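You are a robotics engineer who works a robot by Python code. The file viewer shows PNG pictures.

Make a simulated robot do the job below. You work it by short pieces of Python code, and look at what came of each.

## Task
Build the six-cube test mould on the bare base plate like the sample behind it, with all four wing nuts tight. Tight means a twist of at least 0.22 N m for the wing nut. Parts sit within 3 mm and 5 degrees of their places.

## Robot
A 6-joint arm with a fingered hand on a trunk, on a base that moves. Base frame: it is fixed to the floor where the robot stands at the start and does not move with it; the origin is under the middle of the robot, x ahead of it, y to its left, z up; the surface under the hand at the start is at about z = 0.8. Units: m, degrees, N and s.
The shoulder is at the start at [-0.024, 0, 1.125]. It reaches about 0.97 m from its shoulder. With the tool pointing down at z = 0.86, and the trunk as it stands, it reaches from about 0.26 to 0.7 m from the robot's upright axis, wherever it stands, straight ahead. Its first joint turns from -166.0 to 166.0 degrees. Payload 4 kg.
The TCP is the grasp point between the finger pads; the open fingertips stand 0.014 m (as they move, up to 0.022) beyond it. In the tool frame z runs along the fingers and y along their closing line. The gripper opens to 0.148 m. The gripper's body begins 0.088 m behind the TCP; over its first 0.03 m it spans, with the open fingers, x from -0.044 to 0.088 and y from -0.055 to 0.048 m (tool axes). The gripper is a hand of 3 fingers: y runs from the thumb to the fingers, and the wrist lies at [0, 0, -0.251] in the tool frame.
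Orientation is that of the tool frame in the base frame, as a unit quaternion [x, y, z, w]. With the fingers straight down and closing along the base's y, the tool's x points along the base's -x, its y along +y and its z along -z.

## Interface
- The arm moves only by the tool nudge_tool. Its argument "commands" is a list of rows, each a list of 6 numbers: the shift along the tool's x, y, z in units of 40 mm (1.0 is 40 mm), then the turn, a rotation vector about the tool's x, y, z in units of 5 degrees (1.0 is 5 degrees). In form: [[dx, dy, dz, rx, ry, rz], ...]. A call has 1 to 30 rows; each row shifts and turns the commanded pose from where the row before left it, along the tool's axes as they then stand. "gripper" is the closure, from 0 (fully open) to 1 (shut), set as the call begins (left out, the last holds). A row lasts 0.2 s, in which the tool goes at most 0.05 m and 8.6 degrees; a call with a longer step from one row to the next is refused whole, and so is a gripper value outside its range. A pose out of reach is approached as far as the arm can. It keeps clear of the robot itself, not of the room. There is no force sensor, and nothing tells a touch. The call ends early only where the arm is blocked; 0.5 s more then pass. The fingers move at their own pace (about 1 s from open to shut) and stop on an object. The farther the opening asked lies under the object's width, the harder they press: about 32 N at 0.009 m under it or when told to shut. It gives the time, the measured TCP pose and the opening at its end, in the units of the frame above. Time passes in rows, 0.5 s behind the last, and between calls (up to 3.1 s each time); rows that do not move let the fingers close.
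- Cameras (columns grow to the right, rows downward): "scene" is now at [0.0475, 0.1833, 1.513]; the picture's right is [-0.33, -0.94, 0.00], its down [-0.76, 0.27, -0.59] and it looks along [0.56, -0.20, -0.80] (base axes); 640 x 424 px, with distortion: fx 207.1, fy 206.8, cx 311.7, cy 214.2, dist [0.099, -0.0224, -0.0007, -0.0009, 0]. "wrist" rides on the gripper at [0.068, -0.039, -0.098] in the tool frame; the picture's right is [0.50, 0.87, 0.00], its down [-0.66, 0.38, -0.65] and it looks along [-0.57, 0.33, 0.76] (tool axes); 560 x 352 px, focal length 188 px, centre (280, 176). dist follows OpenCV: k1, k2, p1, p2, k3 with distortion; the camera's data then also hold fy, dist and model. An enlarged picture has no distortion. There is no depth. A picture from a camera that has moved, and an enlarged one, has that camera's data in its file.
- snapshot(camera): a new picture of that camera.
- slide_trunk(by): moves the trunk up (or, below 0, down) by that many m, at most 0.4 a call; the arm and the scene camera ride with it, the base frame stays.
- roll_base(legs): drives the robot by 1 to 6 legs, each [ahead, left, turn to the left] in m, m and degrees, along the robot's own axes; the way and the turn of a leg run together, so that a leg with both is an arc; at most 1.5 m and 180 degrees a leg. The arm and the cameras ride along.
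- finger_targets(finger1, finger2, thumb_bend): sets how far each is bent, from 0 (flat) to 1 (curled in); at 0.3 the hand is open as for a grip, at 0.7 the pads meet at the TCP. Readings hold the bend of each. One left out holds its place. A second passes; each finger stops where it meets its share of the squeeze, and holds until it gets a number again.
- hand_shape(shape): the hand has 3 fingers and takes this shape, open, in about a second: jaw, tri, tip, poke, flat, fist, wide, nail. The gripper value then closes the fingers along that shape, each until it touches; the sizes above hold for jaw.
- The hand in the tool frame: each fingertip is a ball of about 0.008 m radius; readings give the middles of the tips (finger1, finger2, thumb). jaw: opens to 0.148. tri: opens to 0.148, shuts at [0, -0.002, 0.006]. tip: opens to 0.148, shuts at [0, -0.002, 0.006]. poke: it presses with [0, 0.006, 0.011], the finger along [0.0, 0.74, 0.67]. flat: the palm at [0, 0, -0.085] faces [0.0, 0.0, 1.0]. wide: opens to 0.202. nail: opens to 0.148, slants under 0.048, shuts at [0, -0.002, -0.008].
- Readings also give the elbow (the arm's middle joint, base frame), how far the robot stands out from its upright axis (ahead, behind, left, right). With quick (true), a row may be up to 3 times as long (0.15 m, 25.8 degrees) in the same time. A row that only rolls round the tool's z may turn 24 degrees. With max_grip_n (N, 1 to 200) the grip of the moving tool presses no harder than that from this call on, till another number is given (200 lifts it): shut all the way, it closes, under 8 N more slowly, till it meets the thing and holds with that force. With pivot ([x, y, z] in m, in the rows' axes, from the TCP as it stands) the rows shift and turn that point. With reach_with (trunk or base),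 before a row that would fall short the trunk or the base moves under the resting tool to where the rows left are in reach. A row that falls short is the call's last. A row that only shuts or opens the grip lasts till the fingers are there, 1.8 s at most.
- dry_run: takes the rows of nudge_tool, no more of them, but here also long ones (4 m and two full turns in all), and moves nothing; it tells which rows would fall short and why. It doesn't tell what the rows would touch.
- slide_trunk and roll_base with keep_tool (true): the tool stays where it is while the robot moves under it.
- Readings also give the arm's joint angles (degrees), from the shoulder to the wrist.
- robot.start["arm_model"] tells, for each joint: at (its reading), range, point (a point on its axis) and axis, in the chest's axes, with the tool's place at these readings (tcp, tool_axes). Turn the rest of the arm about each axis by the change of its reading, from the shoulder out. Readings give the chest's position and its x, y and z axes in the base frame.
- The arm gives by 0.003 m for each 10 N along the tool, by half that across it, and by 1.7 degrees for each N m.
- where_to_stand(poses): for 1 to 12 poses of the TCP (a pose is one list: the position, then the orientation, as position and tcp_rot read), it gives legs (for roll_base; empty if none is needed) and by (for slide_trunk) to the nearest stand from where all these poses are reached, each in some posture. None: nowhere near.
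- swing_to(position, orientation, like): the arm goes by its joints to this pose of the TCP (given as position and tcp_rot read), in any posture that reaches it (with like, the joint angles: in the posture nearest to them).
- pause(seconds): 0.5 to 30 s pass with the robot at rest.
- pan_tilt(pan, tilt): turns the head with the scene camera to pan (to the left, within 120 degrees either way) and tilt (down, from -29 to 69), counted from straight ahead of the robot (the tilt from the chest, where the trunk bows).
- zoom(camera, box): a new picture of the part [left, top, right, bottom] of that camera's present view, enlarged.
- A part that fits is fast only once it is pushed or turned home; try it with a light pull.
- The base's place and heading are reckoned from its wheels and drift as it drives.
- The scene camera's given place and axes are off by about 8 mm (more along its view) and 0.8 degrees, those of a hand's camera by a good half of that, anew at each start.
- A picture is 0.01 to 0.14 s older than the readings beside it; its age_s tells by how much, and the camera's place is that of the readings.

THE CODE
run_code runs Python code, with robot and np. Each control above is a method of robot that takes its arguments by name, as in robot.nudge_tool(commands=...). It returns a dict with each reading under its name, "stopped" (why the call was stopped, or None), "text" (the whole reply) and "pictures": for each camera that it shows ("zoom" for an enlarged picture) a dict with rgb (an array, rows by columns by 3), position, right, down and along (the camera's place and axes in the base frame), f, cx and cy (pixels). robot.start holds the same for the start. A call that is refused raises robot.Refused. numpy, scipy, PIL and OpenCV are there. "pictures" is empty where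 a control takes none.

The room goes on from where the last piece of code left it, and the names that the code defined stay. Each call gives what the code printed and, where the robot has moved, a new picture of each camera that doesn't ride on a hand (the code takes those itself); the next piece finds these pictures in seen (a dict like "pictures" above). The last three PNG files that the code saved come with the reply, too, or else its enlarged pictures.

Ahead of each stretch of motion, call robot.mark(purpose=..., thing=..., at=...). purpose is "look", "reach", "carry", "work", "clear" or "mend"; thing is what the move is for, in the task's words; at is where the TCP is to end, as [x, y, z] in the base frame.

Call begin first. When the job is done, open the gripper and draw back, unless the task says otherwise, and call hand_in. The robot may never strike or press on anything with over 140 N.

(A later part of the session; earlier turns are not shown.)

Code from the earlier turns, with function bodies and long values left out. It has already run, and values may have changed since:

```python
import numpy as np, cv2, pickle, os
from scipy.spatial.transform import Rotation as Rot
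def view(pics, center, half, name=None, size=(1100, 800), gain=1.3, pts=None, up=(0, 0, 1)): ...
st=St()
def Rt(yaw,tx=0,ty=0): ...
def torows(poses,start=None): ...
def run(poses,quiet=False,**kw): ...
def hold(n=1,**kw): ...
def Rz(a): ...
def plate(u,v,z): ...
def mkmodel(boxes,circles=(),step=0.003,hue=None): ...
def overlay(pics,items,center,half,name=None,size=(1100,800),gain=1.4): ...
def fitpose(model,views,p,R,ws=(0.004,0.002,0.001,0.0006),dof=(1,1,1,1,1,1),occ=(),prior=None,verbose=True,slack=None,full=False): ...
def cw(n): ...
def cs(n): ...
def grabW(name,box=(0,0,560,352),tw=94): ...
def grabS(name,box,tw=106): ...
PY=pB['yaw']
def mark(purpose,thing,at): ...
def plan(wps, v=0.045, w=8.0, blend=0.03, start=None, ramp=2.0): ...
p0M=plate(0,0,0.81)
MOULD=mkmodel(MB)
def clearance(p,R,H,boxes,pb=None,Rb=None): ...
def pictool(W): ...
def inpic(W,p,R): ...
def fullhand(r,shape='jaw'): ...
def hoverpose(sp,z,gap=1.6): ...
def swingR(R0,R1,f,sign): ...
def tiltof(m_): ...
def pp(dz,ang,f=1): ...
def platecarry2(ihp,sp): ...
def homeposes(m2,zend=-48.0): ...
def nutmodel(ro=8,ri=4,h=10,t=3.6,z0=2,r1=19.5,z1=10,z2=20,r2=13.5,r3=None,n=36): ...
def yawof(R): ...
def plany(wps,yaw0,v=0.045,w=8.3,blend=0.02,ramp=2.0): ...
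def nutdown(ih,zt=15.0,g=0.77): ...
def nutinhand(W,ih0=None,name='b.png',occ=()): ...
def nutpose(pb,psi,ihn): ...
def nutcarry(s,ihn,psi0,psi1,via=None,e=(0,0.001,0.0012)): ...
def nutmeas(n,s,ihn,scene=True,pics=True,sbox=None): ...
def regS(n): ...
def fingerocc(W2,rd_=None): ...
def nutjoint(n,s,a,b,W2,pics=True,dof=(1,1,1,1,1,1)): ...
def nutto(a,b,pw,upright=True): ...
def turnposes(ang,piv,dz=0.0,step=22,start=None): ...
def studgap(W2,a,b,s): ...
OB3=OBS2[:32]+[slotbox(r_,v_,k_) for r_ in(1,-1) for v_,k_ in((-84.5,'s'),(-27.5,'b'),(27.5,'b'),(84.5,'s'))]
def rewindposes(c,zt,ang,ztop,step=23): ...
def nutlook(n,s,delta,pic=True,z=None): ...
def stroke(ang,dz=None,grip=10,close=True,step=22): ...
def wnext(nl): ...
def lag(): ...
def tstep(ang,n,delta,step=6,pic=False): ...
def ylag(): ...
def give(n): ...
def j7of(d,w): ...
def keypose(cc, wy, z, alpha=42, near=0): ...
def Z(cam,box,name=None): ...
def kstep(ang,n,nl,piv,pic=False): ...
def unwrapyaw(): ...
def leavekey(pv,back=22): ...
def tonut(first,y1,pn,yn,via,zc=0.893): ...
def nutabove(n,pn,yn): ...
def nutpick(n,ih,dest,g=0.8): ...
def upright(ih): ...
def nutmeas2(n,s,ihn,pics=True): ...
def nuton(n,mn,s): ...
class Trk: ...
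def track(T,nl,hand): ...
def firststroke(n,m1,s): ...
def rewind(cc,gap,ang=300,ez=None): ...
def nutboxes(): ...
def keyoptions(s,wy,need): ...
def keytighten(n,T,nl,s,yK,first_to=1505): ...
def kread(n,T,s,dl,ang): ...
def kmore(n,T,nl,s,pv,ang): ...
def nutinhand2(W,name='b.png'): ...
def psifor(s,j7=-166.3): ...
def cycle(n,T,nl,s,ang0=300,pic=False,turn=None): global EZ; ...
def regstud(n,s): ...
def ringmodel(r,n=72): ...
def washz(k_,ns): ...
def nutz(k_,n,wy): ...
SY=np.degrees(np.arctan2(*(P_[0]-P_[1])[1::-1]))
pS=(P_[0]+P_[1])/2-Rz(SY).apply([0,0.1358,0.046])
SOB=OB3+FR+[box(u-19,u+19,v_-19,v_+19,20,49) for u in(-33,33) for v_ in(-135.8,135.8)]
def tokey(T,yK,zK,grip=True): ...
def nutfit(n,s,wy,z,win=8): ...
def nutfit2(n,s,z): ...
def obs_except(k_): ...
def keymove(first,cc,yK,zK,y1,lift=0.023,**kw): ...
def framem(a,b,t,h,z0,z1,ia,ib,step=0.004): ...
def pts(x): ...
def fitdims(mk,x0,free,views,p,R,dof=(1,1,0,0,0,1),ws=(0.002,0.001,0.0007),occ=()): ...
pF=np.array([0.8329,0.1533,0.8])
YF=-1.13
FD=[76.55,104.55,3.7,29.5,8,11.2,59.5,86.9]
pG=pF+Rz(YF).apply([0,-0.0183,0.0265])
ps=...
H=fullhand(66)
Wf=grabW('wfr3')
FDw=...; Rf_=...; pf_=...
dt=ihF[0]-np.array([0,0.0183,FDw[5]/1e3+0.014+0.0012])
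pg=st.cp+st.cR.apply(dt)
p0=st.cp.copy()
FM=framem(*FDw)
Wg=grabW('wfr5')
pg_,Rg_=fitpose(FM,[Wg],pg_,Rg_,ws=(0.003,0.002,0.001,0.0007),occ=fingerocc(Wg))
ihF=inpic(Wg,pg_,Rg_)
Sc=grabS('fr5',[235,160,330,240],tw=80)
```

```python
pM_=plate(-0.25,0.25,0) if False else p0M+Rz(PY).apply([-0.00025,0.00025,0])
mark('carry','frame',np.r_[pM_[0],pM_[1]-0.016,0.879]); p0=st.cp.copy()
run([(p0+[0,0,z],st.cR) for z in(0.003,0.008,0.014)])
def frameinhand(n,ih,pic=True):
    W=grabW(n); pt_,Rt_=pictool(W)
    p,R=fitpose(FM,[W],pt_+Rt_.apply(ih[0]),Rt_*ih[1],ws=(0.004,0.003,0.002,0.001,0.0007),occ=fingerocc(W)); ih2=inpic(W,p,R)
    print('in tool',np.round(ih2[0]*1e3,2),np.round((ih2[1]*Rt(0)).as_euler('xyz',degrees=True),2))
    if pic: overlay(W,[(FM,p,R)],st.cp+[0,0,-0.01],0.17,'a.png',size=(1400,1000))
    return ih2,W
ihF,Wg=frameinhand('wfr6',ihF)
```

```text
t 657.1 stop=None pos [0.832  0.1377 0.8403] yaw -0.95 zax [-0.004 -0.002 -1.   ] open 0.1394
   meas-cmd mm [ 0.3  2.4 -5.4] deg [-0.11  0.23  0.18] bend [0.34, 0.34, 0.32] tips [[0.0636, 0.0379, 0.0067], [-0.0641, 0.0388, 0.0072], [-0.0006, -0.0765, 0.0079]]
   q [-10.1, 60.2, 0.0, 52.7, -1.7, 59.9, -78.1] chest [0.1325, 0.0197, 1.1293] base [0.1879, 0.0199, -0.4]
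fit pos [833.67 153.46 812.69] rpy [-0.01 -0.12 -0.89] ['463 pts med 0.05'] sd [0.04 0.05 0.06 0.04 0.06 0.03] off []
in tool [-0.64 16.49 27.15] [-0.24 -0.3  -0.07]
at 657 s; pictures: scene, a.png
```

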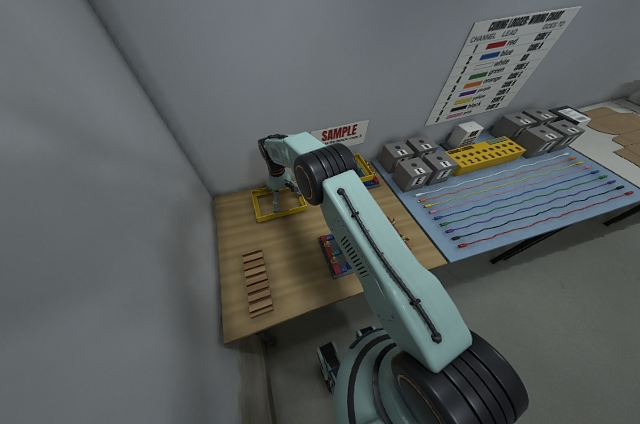

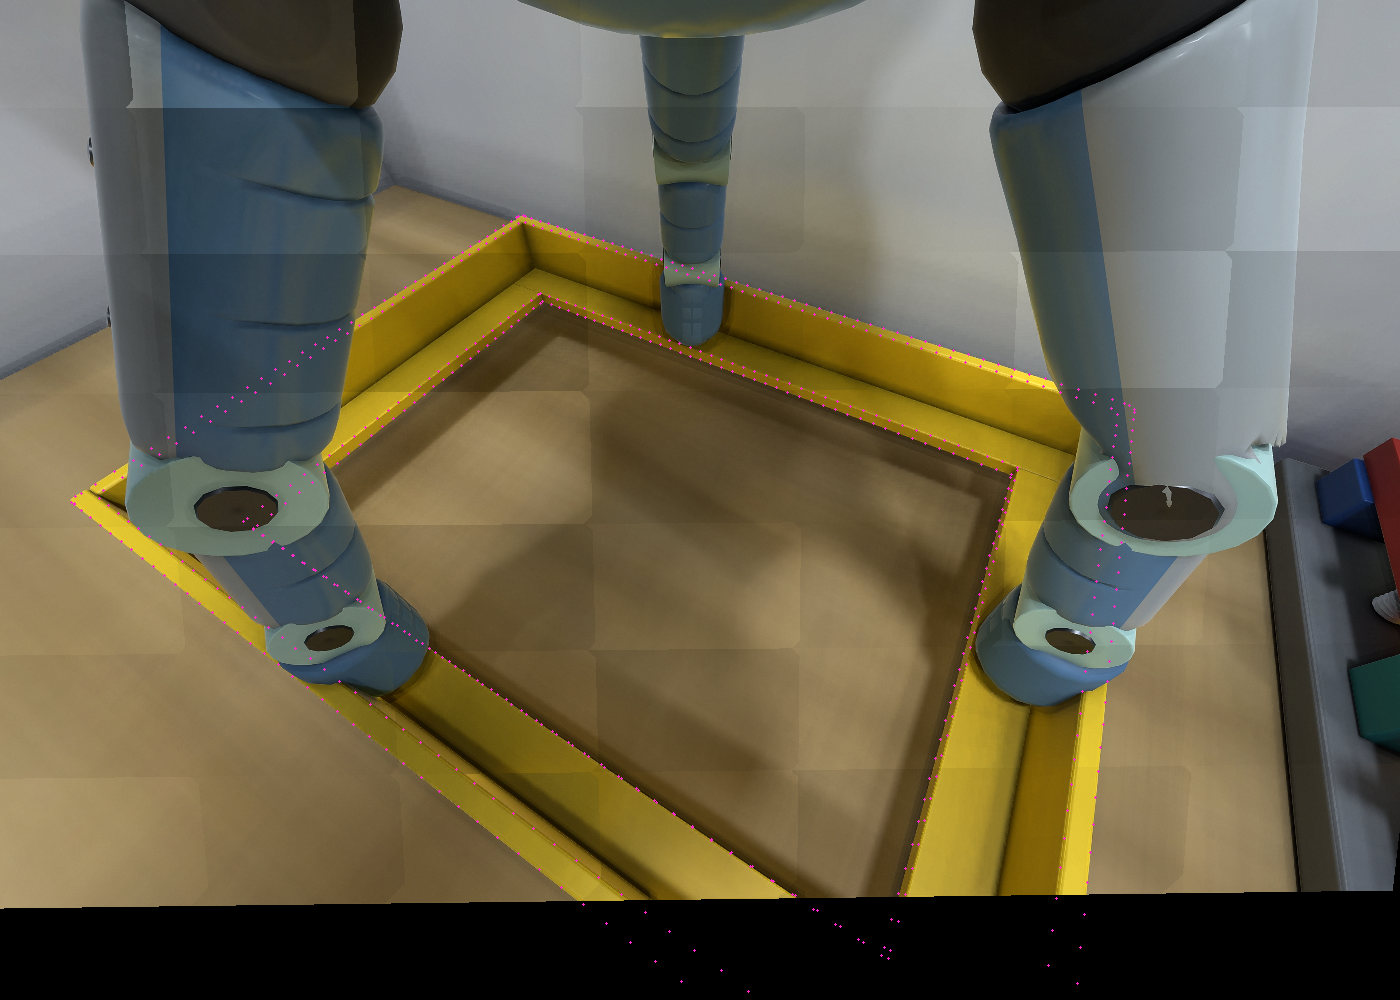

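```python
Rh=Rt(PY); ph=np.r_[pM_[:2],0.867]-Rh.apply(ihF[0])+[0.0005,-0.0015,0.002]
ps=plan([(st.cp+[-0.025,-0.005,0.05],st.cR),(np.array([0.72,0.07,0.925]),Rh),(ph+[0.025,0.025,0.024],Rh),(ph,Rh,0.015)],v=0.036,blend=0.035,ramp=3)
print(len(ps),robot.dry_run(commands=torows(ps))['text'])
FP=(FM['X'],np.zeros(len(FM['X'])),list(range(len(FM['X']))))
print('sample',min(clearance(p+R.apply(ihF[0]),R*ihF[1],FP,SOB,pS,Rz(SY))[0] for p,R in ps),'mould',[float(clearance(p+R.apply(ihF[0]),R*ihF[1],FP,OB3+nutboxes())[0]) for p,R in ps])
mark('carry','frame',ph); run(ps)
ihF,Wh=frameinhand('wfr7',ihF,pic=False)
view(Wh,st.cp+[0,0,-0.01],0.17,'a.png',size=(1400,1000))
Sc=grabS('sfr7',[300,190,430,290],tw=80); view(Sc,p0M+[0,0,0.05],0.17,'b.png',size=(1300,950));
```

```text
17 every row is in reach
fingertips at the last pose, as now bent (base frame): [[0.461, -0.079, 0.886], [0.589, -0.08, 0.886], [0.523, -0.195, 0.886]]
sample 33.1 mould [137.9, 132.6, 123.0, 104.5, 78.8, 57.8, 42.1, 35.8, 35.0, 34.4, 33.5, 32.8, 27.9, 21.2, 13.7, 9.7, 8.3]
t 661.0 stop=None pos [ 0.5275 -0.1183  0.8911] yaw -0.95 zax [-0.004 -0.002 -1.   ] open 0.1414
   meas-cmd mm [ 0.8  1.4 -5.1] deg [-0.11  0.23 -0.18] bend [0.34, 0.33, 0.32] tips [[0.0641, 0.0388, 0.0067], [-0.0639, 0.0393, 0.0091], [0.0011, -0.0779, 0.0068]]
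   q [20.9, 20.5, 0.0, 127.4, 5.8, 25.2, -114.9] chest [0.1325, 0.0197, 1.1293] base [0.1879, 0.0199, -0.4]
fit pos [ 529.41 -103.01  863.18] rpy [-0.23  0.24 -1.18] ['458 pts med 0.05'] sd [0.03 0.05 0.06 0.04 0.05 0.03] off []
in tool [-1.   15.86 27.49] [-0.    0.07  0.13]
at 661 s; pictures: scene, a.png, b.png
```

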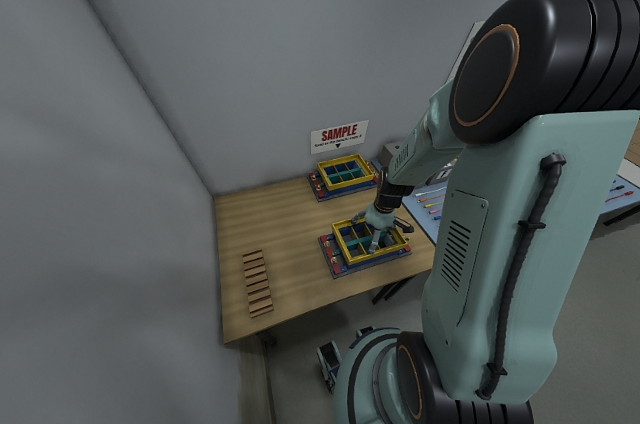

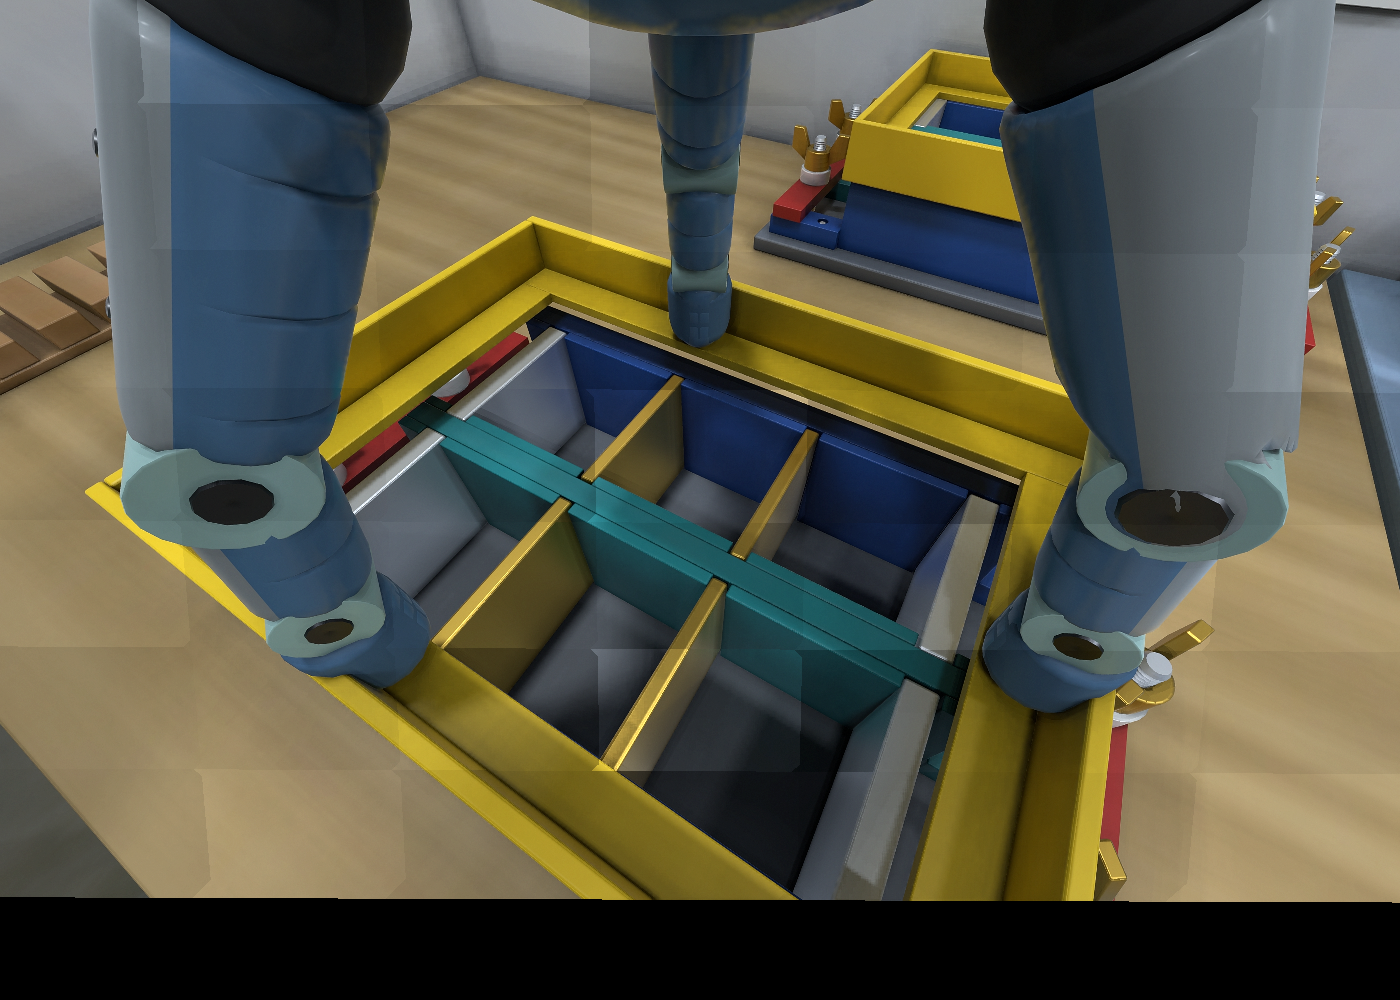

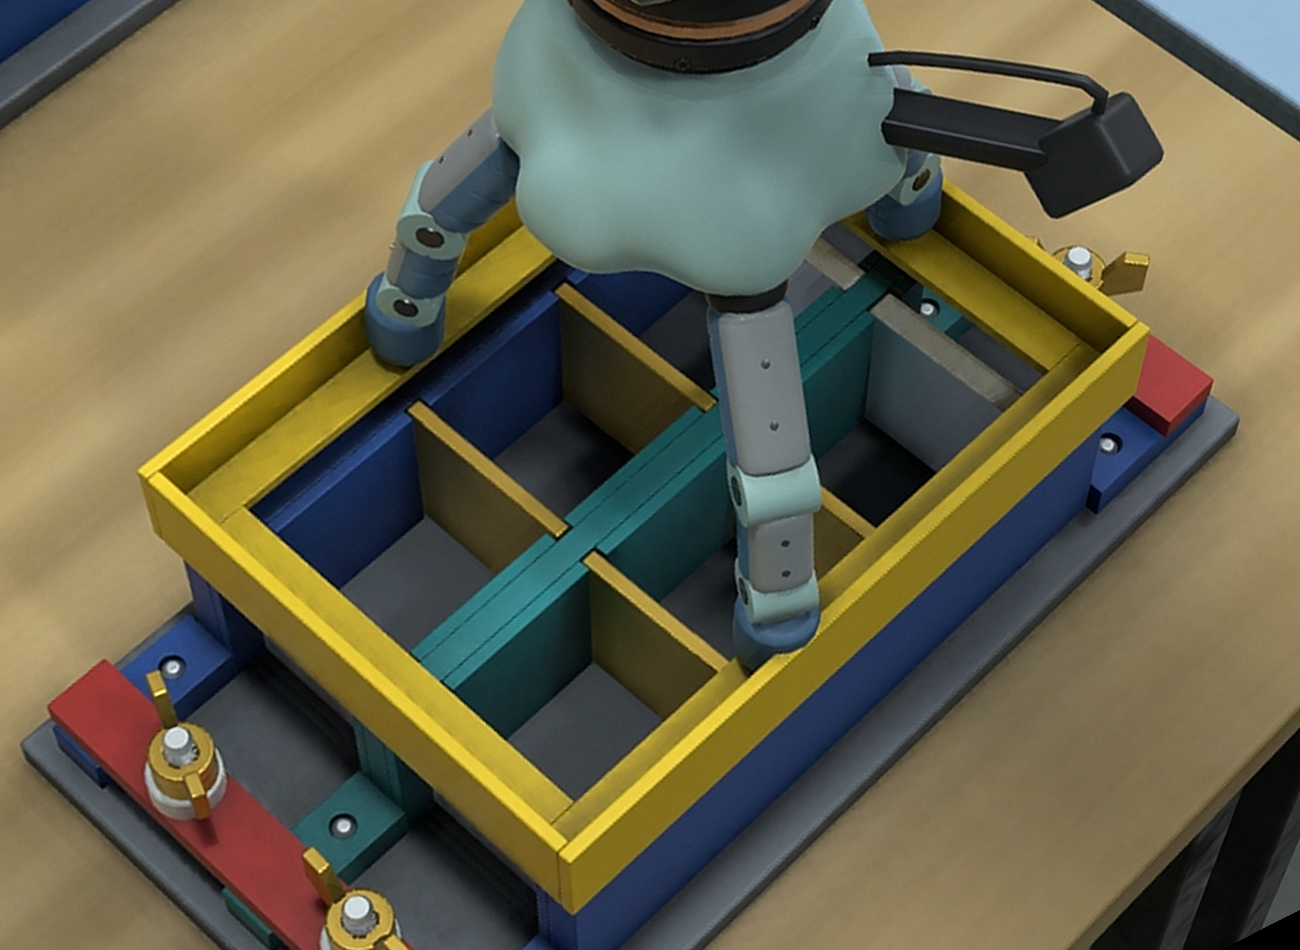

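```python
MFULL=mkmodel(OB3[:29]+OB3[32:],step=0.003)
def framerel(n,ih,pics=True):
    W=cw('w'+n); S=cs('s'+n); pt_,Rt_=pictool(W)
    pf,Rf=fitpose(FM,[W],pt_+Rt_.apply(ih[0]),Rt_*ih[1],ws=(0.003,0.002,0.001,0.0007),occ=fingerocc(W),verbose=False); ih2=inpic(W,pf,Rf)
    out=[]
    for M in(MOULD,MFULL):
        occ=[(FM['boxes'],pf,Rf),(OB3[29:],p0M,Rz(PY))] if M is MOULD else [(FM['boxes'],pf,Rf),(OB3[29:32],p0M,Rz(PY))]
        occ=[(FM['boxes'],pf,Rf)]+([([(lo+3e-4,hi-3e-4) for lo,hi in OB3[32:]],p0M,Rz(PY))] if M is MOULD else [])
        pw,Rw=fitpose(M,[W],p0M,Rz(PY),ws=(0.003,0.002,0.001),dof=(1,1,1,0,0,0),prior=(3,3,2,1,1,1),occ=occ,verbose=False)
        pw,Rw=fitpose(M,[W],pw,Rw,ws=(0.001,0.0006,0.0004),prior=(3,3,2,0.3,0.3,0.3),occ=occ,verbose=False)
        rp=Rw.inv().apply(pf-pw); rR=Rw.inv()*Rf; out.append((rp,rR,pw,Rw)); print('wrist: frame on plate mm',np.round(rp*1e3,2),'rpy',np.round(rR.as_euler('xyz',degrees=True),2))
    rp,rR,pw,Rw=out[0]; g=p0M+Rz(PY).apply(rp)
    ps_,Rs_=fitpose(MOULD,[S],p0M,Rz(PY),ws=(0.0015,0.001,0.0006),dof=(1,1,0,0,0,1),occ=[(FM['boxes'],g,Rz(PY)*rR)],verbose=False)
    for dof in((1,1,0,0,0,1),(1,1,1,0,0,1)):
        pq,Rq=fitpose(FM,[S],ps_+Rs_.apply(rp),Rs_*rR,ws=(0.002,0.001,0.0007),dof=dof,verbose=False)
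        print('scene: frame on plate mm',np.round(Rs_.inv().apply(pq-ps_)*1e3,2),'rpy',np.round((Rs_.inv()*Rq).as_euler('xyz',degrees=True),2))
    print('in tool',np.round(ih2[0]*1e3,2),np.round((ih2[1]*Rt(0)).as_euler('xyz',degrees=True),2))
    if pics:
        overlay(W,[(FM,pf,Rf),(MOULD,pw,Rw)],st.cp+[0,0,-0.02],0.14,'a.png',size=(1400,1000)); overlay(S,[(FM,pq,Rq),(MOULD,ps_,Rs_)],p0M+[0,0,0.05],0.16,'b.png',size=(1300,950))
    return out,ih2
o7,ihF=framerel('fr7',ihF)
```

```text
wrist: frame on plate mm [ 0.96 -1.92 54.91] rpy [ 0.02  0.44 -0.25]
wrist: frame on plate mm [ 1.01 -1.95 54.78] rpy [-0.12  0.43 -0.27]
scene: frame on plate mm [ 0.76 -1.36 54.91] rpy [ 0.02  0.44 -0.24]
scene: frame on plate mm [ 0.49 -1.09 55.63] rpy [ 0.02  0.44 -0.22]
in tool [-1.   15.86 27.49] [-0.    0.07  0.13]
at 661 s; pictures: a.png, b.png
```

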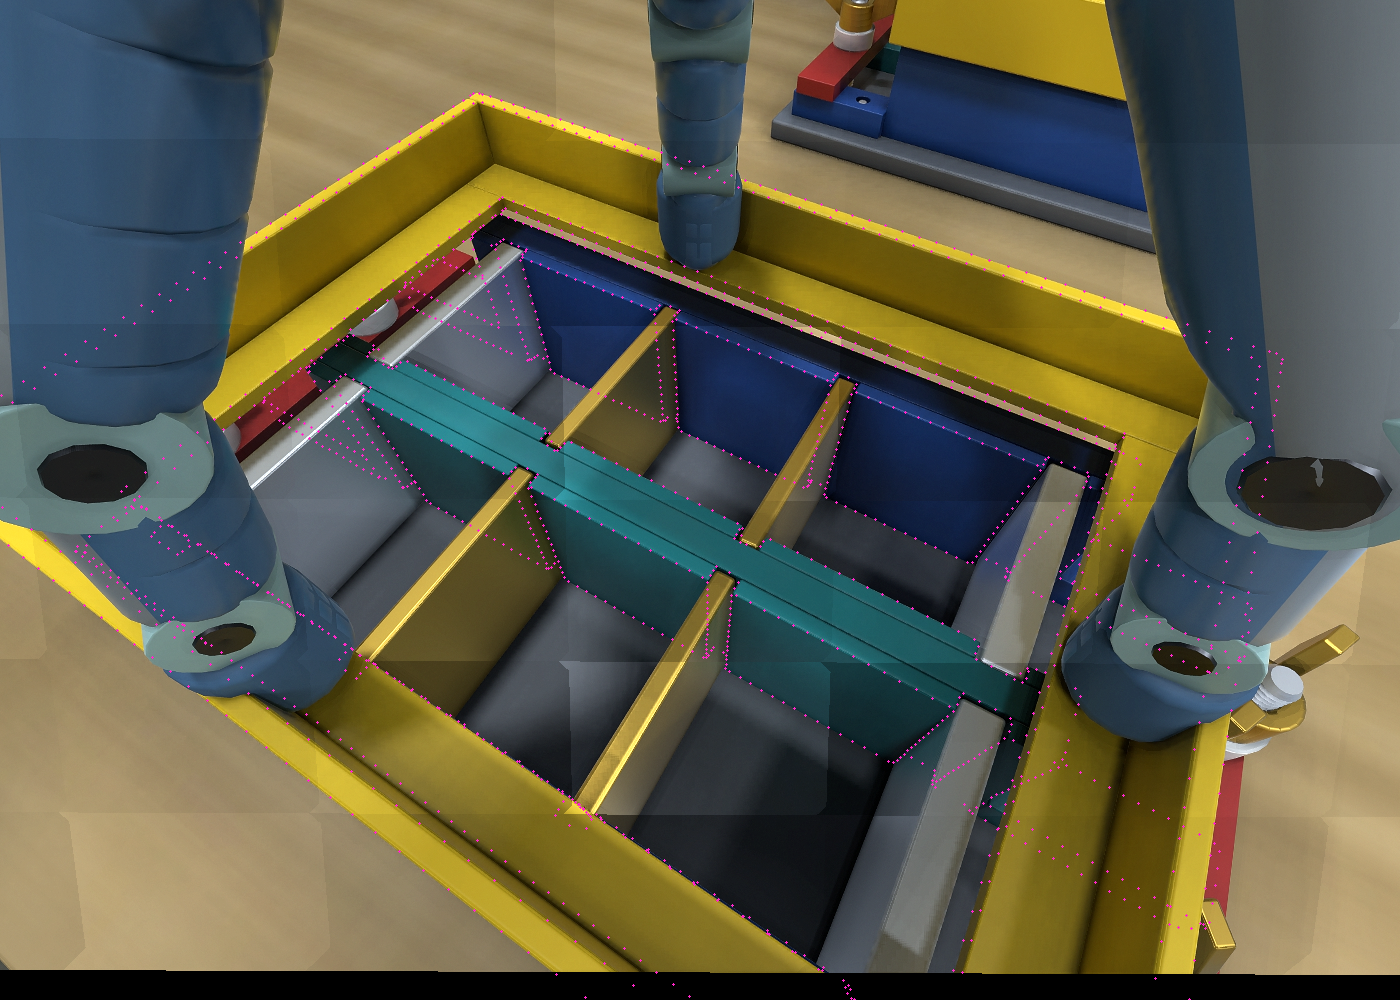

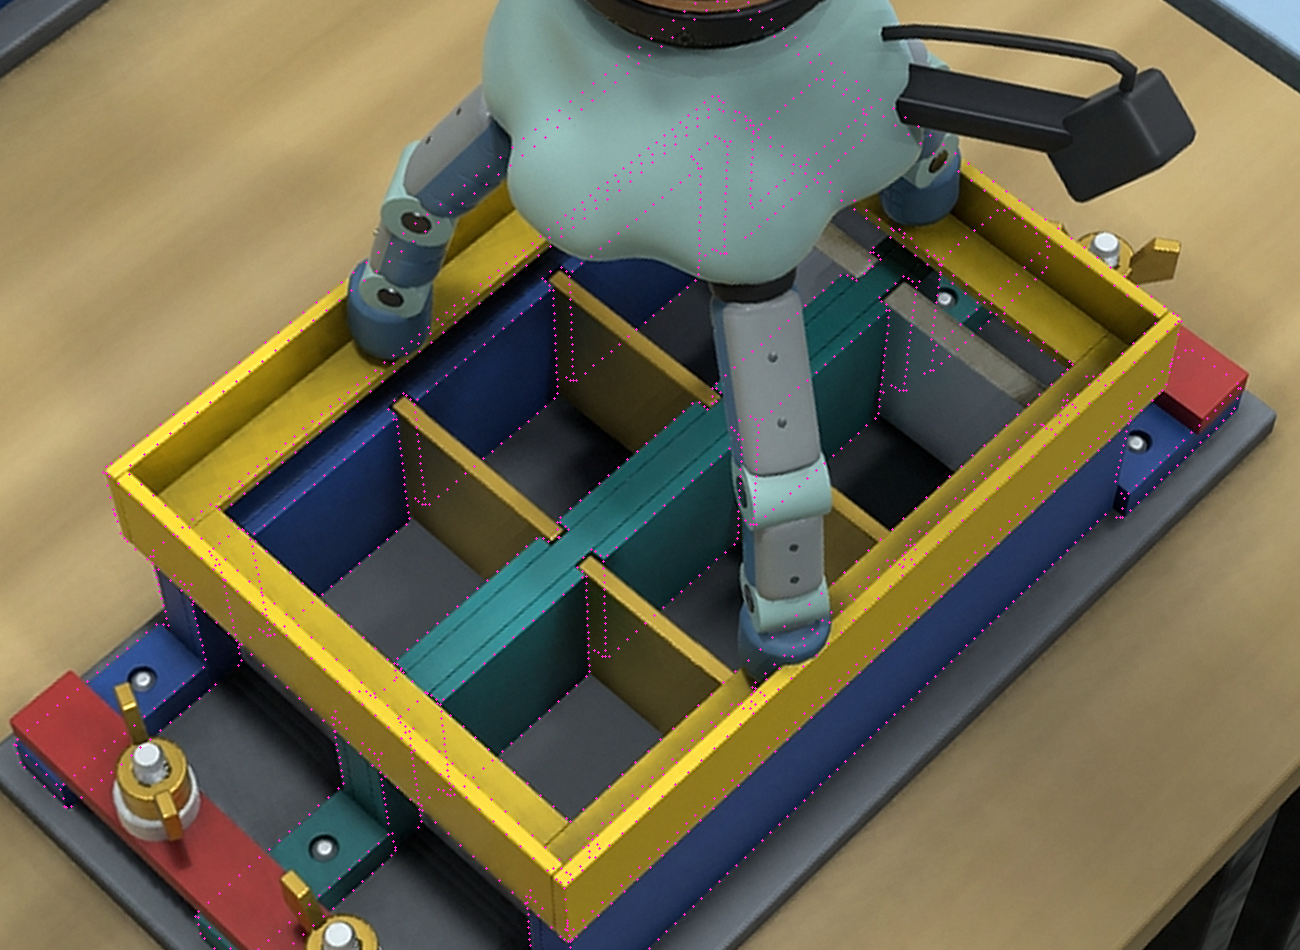

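```python
def framecorr(rp,rR,z,gain=1.0,rot=0.8):
    c=st.cp+st.cR.apply(ihF[0]); d=Rz(PY).apply(np.r_[(np.array([-0.00025,0.00025])-rp[:2])*gain,z-rp[2]])
    dR=Rz(PY)*Rot.from_rotvec(-rot*rR.as_rotvec())*Rz(-PY); R=dR*st.cR
    return c+d-R.apply(ihF[0]),R
p1,R1=framecorr(np.array([0.0009,-0.0017,0.0549]),o7[0][1],0.052)
run([((st.cp+p1)/2+[0,0,0.0005],R1),(p1,R1)])
grabW('wfr8'); grabS('sfr8',[300,190,430,290],tw=80); o8,ihF=framerel('fr8',ihF,pics=False)
```

```text
t 661.8 stop=None pos [ 0.5263 -0.1146  0.8882] yaw -0.49 zax [ 0.006  -0.01   -0.9999] open 0.1397
   meas-cmd mm [ 0.8  3.1 -5.1] deg [-0.55  0.01  0.08] bend [0.34, 0.35, 0.32] tips [[0.0649, 0.0366, 0.0076], [-0.0629, 0.0366, 0.0079], [0.0004, -0.079, 0.006]]
   q [20.5, 20.6, 0.0, 128.2, 5.8, 23.7, -115.1] chest [0.1325, 0.0196, 1.1293] base [0.1879, 0.0199, -0.4]
wrist: frame on plate mm [-0.98 -0.81 51.02] rpy [ 0.48 -0.16 -0.03]
wrist: frame on plate mm [-0.96 -0.86 50.94] rpy [ 0.41 -0.15 -0.01]
scene: frame on plate mm [-1.19 -0.37 51.02] rpy [ 0.48 -0.16  0.01]
scene: frame on plate mm [-1.48 -0.06 51.81] rpy [ 0.48 -0.16  0.03]
in tool [-0.01 14.6  27.84] [-0.76 -0.09  0.38]
at 662 s; pictures: scene, 11667_zoom.png, 11668_zoom.png, 11669_zoom.png
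```

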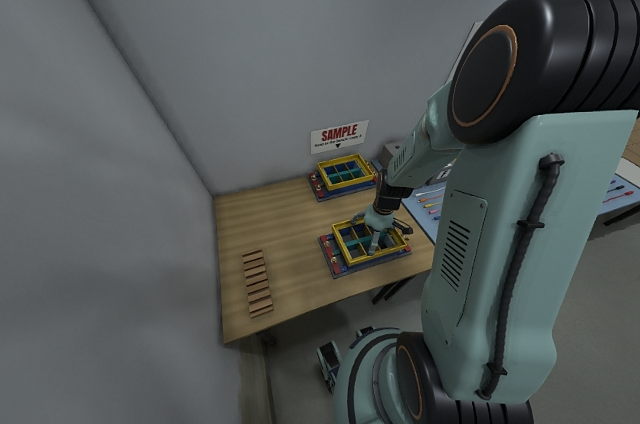

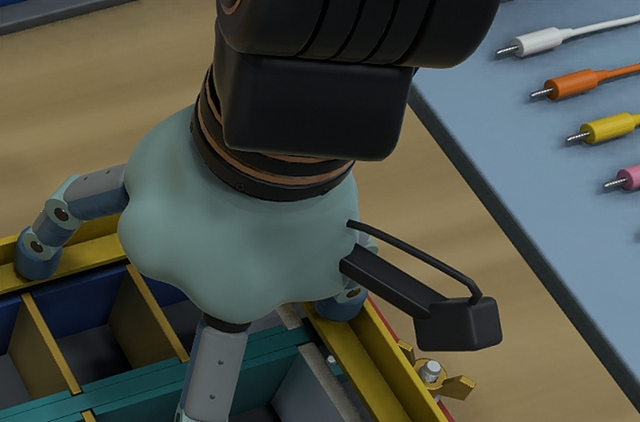

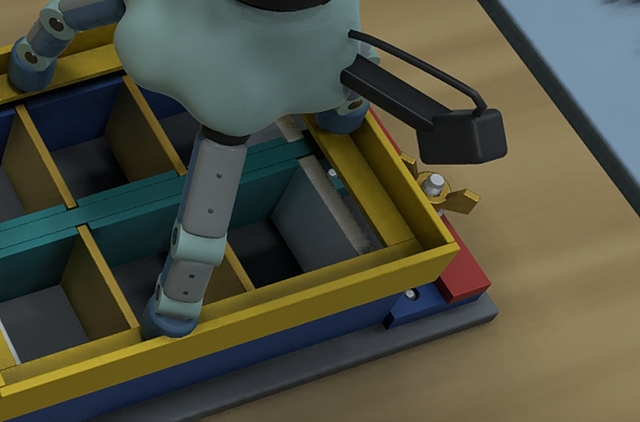

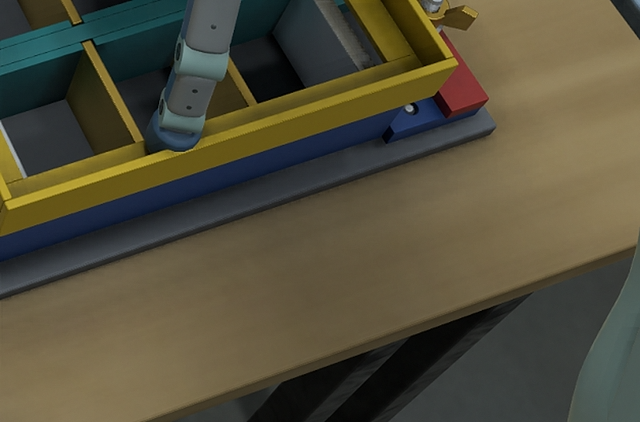

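```python
p1,R1=framecorr(np.array([-0.0011,-0.0006,0.0512]),o8[0][1],0.0512,rot=0.7)
run([(p1,R1),(p1+[0,0,-0.0015],R1),(p1+[0,0,-0.0035],R1),(p1+[0,0,-0.005],R1)])
grabW('wfr9'); grabS('sfr9',[300,190,430,290],tw=80); o9,ihF=framerel('fr9',ihF)
```

```text
t 663.0 stop=None pos [ 0.5267 -0.1152  0.8839] yaw -0.49 zax [ 0.006 -0.008 -1.   ] open 0.1397
   meas-cmd mm [ 0.3  1.5 -4.4] deg [-0.1  -0.11  0.06] bend [0.34, 0.35, 0.32] tips [[0.0649, 0.0366, 0.0076], [-0.0638, 0.0373, 0.0071], [0.0004, -0.079, 0.006]]
   q [20.3, 21.3, 0.0, 128.1, 5.9, 23.2, -115.1] chest [0.1325, 0.0196, 1.1293] base [0.1879, 0.0199, -0.4]
wrist: frame on plate mm [-0.03 -0.21 46.88] rpy [ 0.53 -0.22 -0.04]
wrist: frame on plate mm [-0.02 -0.27 46.83] rpy [ 0.45 -0.21 -0.02]
scene: frame on plate mm [-0.17  0.25 46.88] rpy [ 0.53 -0.22  0.03]
scene: frame on plate mm [-0.5   0.55 47.76] rpy [ 0.53 -0.22  0.04]
in tool [-0.01 14.58 27.84] [-0.79 -0.13  0.37]
at 663 s; pictures: scene, a.png, b.png
```

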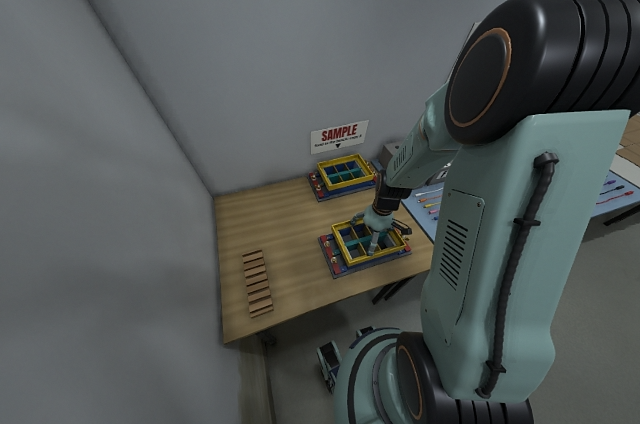

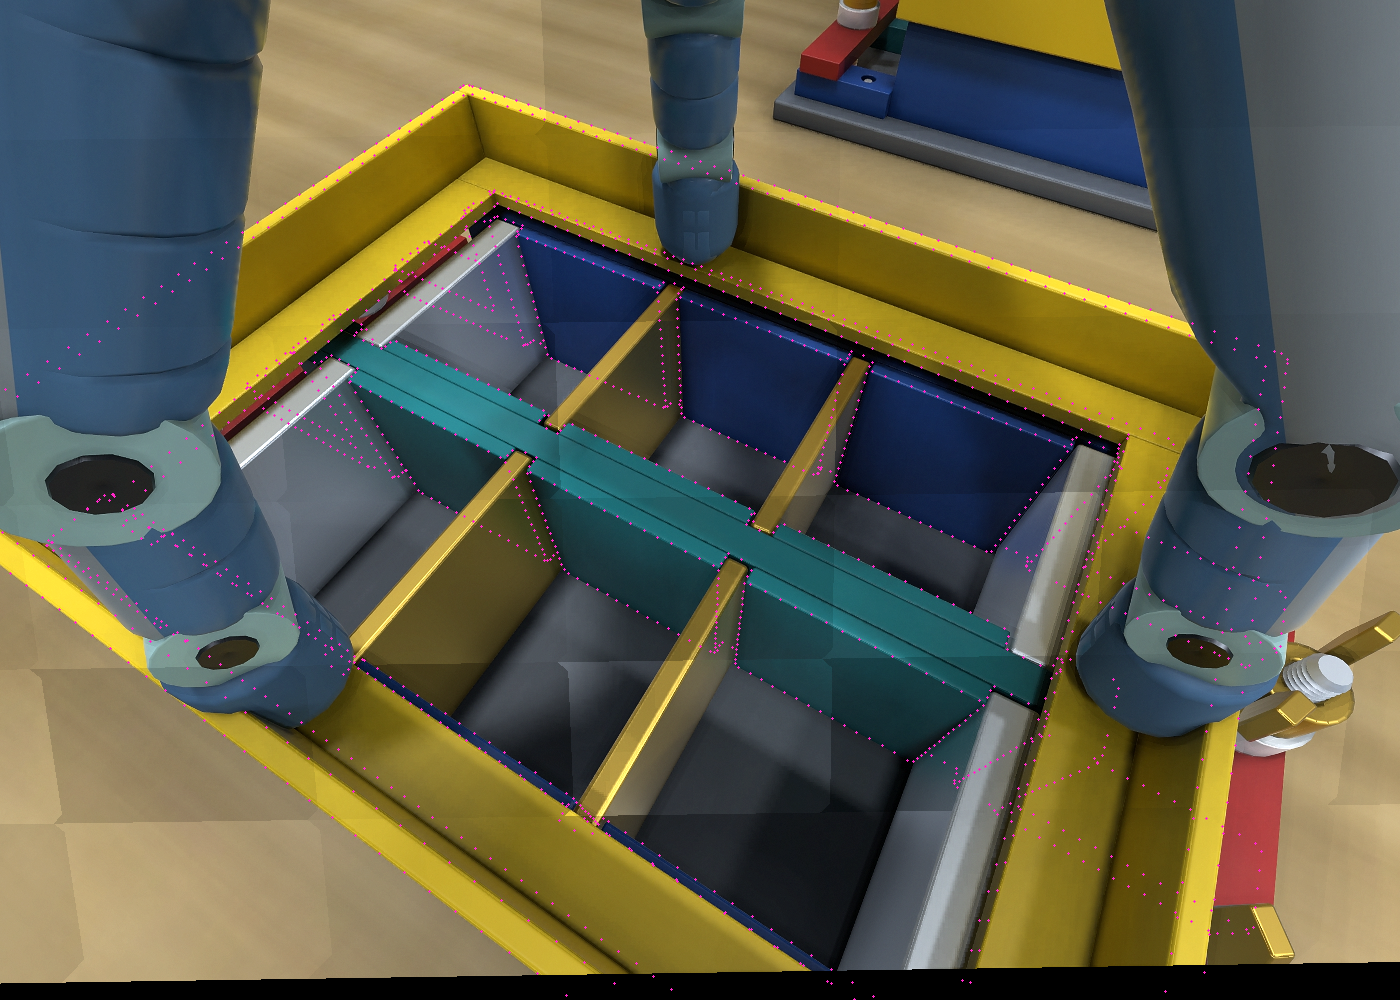

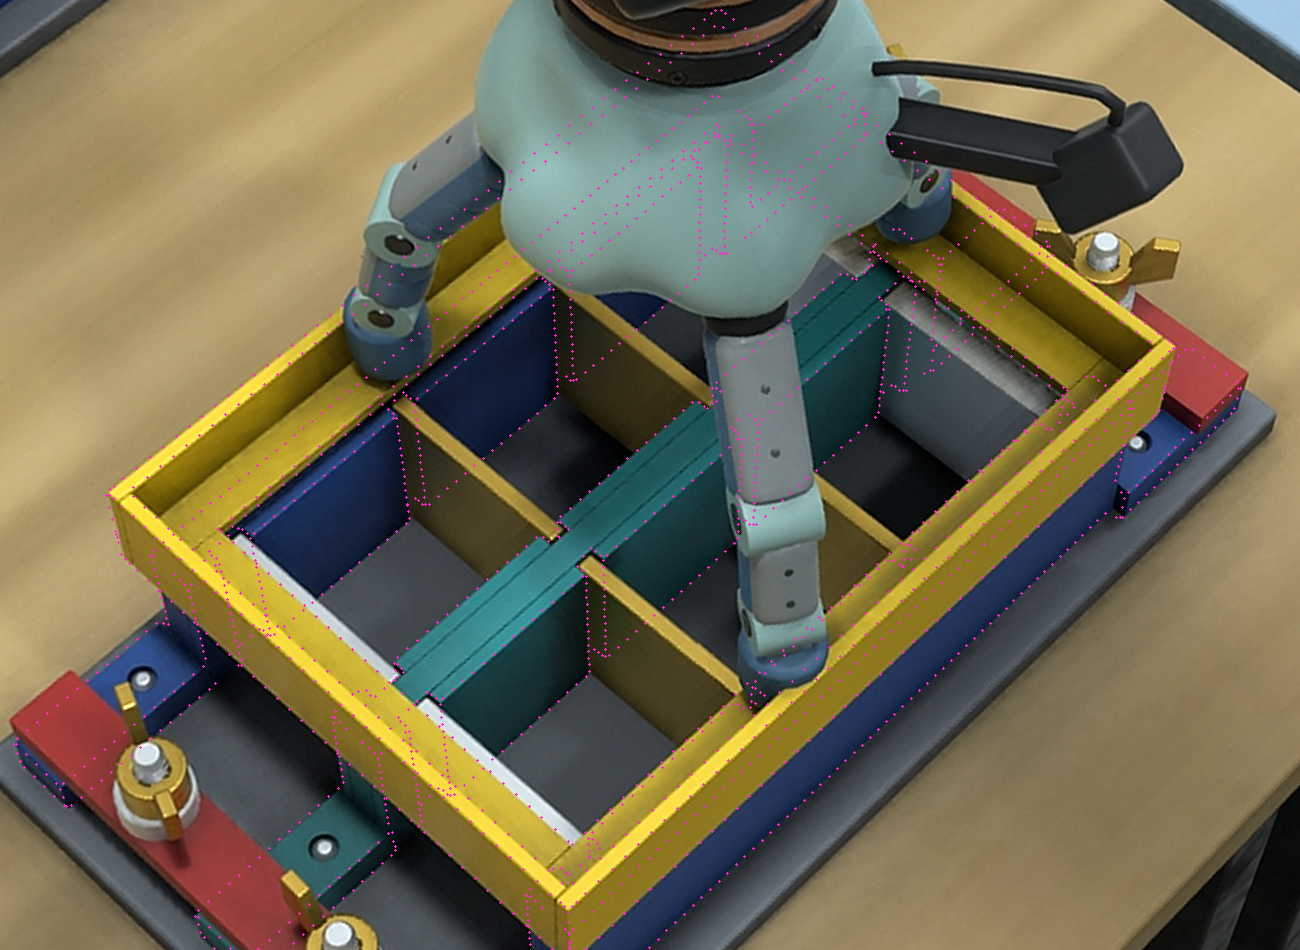

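```python
p0=st.cp.copy(); run([(p0+[0,0.0002,-z],st.cR) for z in(0.002,0.0045,0.0062,0.007)])
grabW('wfr10'); grabS('sfr10',[300,190,430,290],tw=80); o10,ihF=framerel('fr10',ihF)
```

```text
t 664.4 stop=None pos [ 0.5272 -0.1155  0.8795] yaw -0.49 zax [ 0.004 -0.004 -1.   ] open 0.1415
   meas-cmd mm [ 0.8  1.  -1.8] deg [0.13 0.01 0.06] bend [0.33, 0.33, 0.32] tips [[0.0655, 0.0389, 0.0067], [-0.065, 0.0393, 0.0075], [0.0004, -0.079, 0.006]]
   q [20.4, 22.0, 0.0, 128.1, 6.3, 22.6, -115.5] chest [0.1323, 0.0197, 1.1293] base [0.1879, 0.0199, -0.4]
wrist: frame on plate mm [ 0.56 -0.19 42.7 ] rpy [ 0.24  0.1  -0.06]
wrist: frame on plate mm [ 0.6  -0.26 42.6 ] rpy [ 0.06  0.11 -0.1 ]
scene: frame on plate mm [ 0.46  0.19 42.7 ] rpy [0.24 0.1  0.01]
scene: frame on plate mm [ 0.19  0.45 43.44] rpy [0.24 0.1  0.02]
in tool [-0.81 14.27 27.38] [-0.32  0.15  0.41]
at 664 s; pictures: scene, a.png, b.png
```

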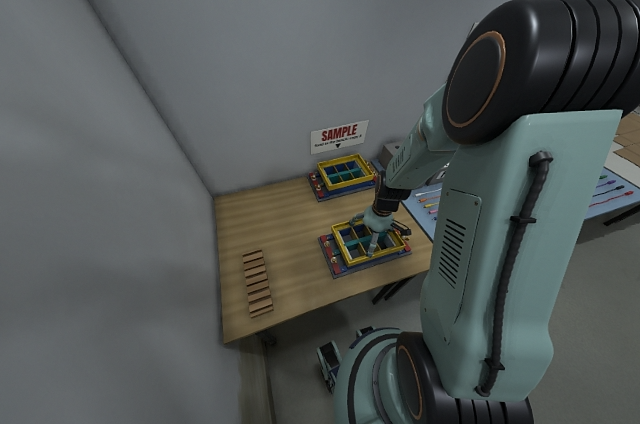

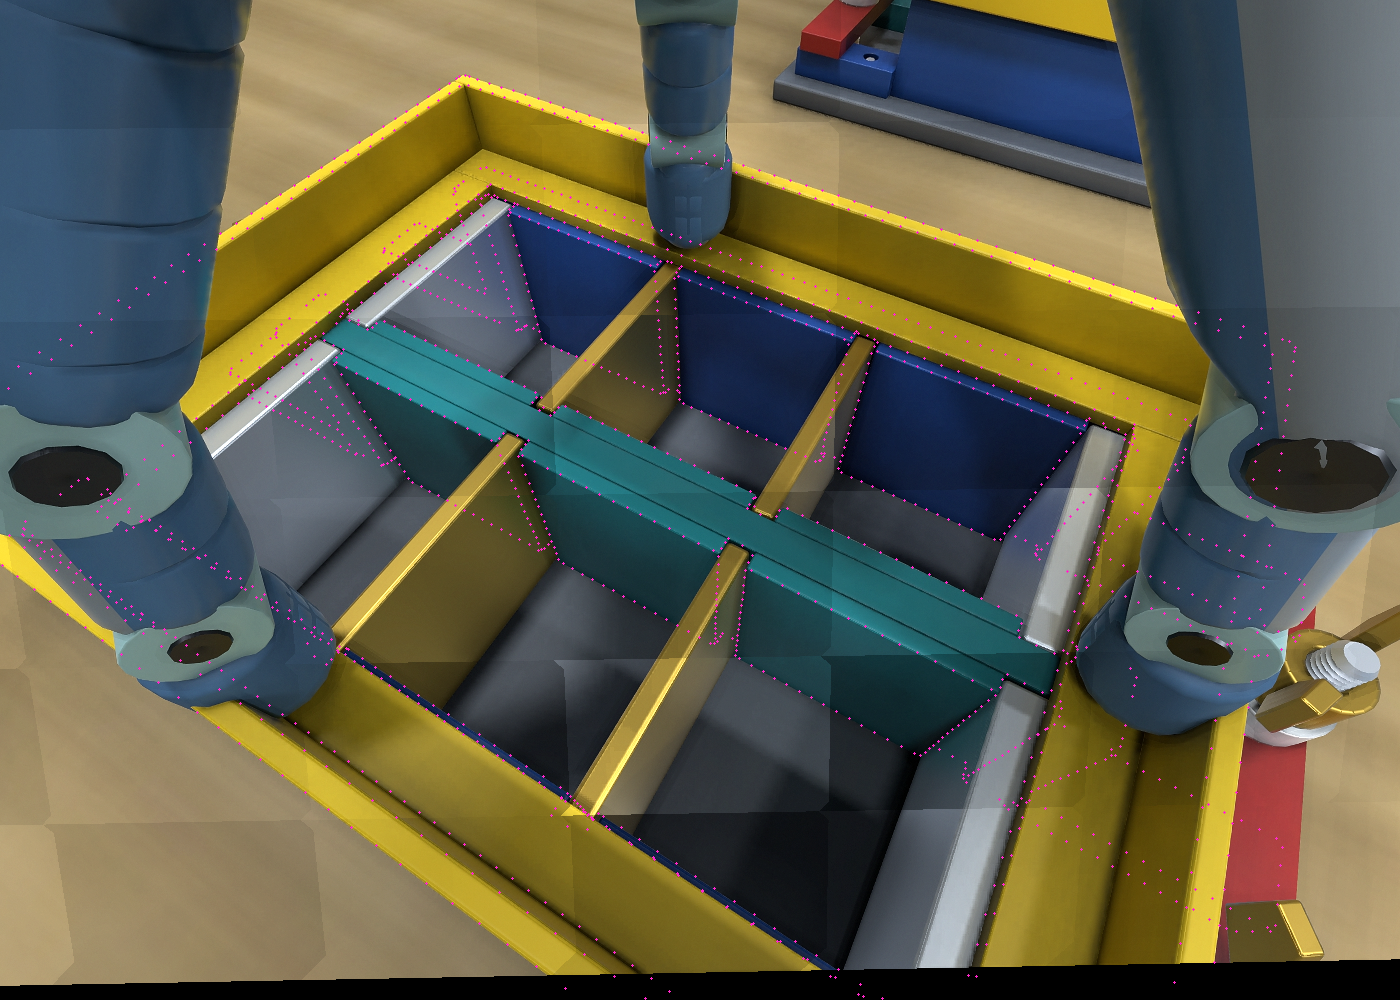

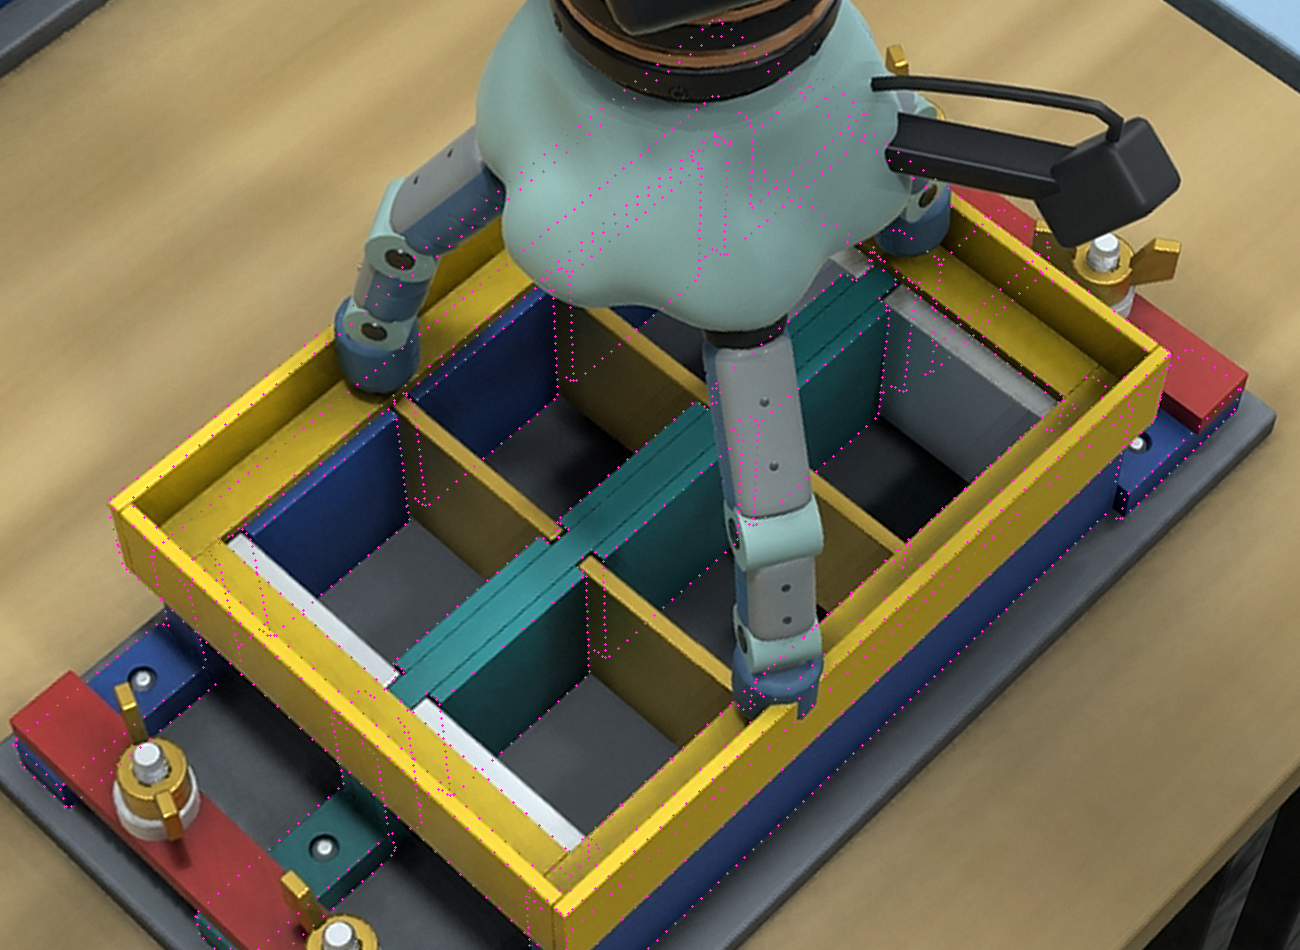

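```python
mark('clear','frame',st.cp+[0,0,0.1]); p0=st.cp.copy()
r=run([(p0,st.cR),(p0,st.cR),(p0+[0,0,0.002],st.cR)],gripper=0.27)
grabW('wfr11'); grabS('sfr11',[300,190,430,290],tw=80); o11,ihF=framerel('fr11',ihF)
```

```text
t 665.5 stop=None pos [ 0.5271 -0.1126  0.8807] yaw -0.49 zax [ 0.004  -0.01   -0.9999] open 0.0579
   meas-cmd mm [ 0.7  3.9 -2.6] deg [-0.22  0.01  0.05] bend [0.62, 0.62, 0.52] tips [[0.0219, 0.0134, 0.0008], [-0.0209, 0.0115, 0.0007], [0.0005, -0.0394, 0.0048]]
   q [20.1, 21.8, 0.0, 128.2, 5.7, 22.7, -114.7] chest [0.1323, 0.0197, 1.1293] base [0.1879, 0.0199, -0.4]
wrist: frame on plate mm [ 0.5  -0.07 42.68] rpy [ 0.28  0.1  -0.04]
wrist: frame on plate mm [ 0.55 -0.31 42.54] rpy [ 0.07  0.07 -0.12]
scene: frame on plate mm [ 0.39  0.22 42.68] rpy [ 0.28  0.1  -0.01]
scene: frame on plate mm [ 0.04  0.56 43.69] rpy [0.28 0.1  0.  ]
in tool [-0.68 13.52 28.77] [-0.54  0.12  0.44]
at 666 s; pictures: scene, a.png, b.png
```

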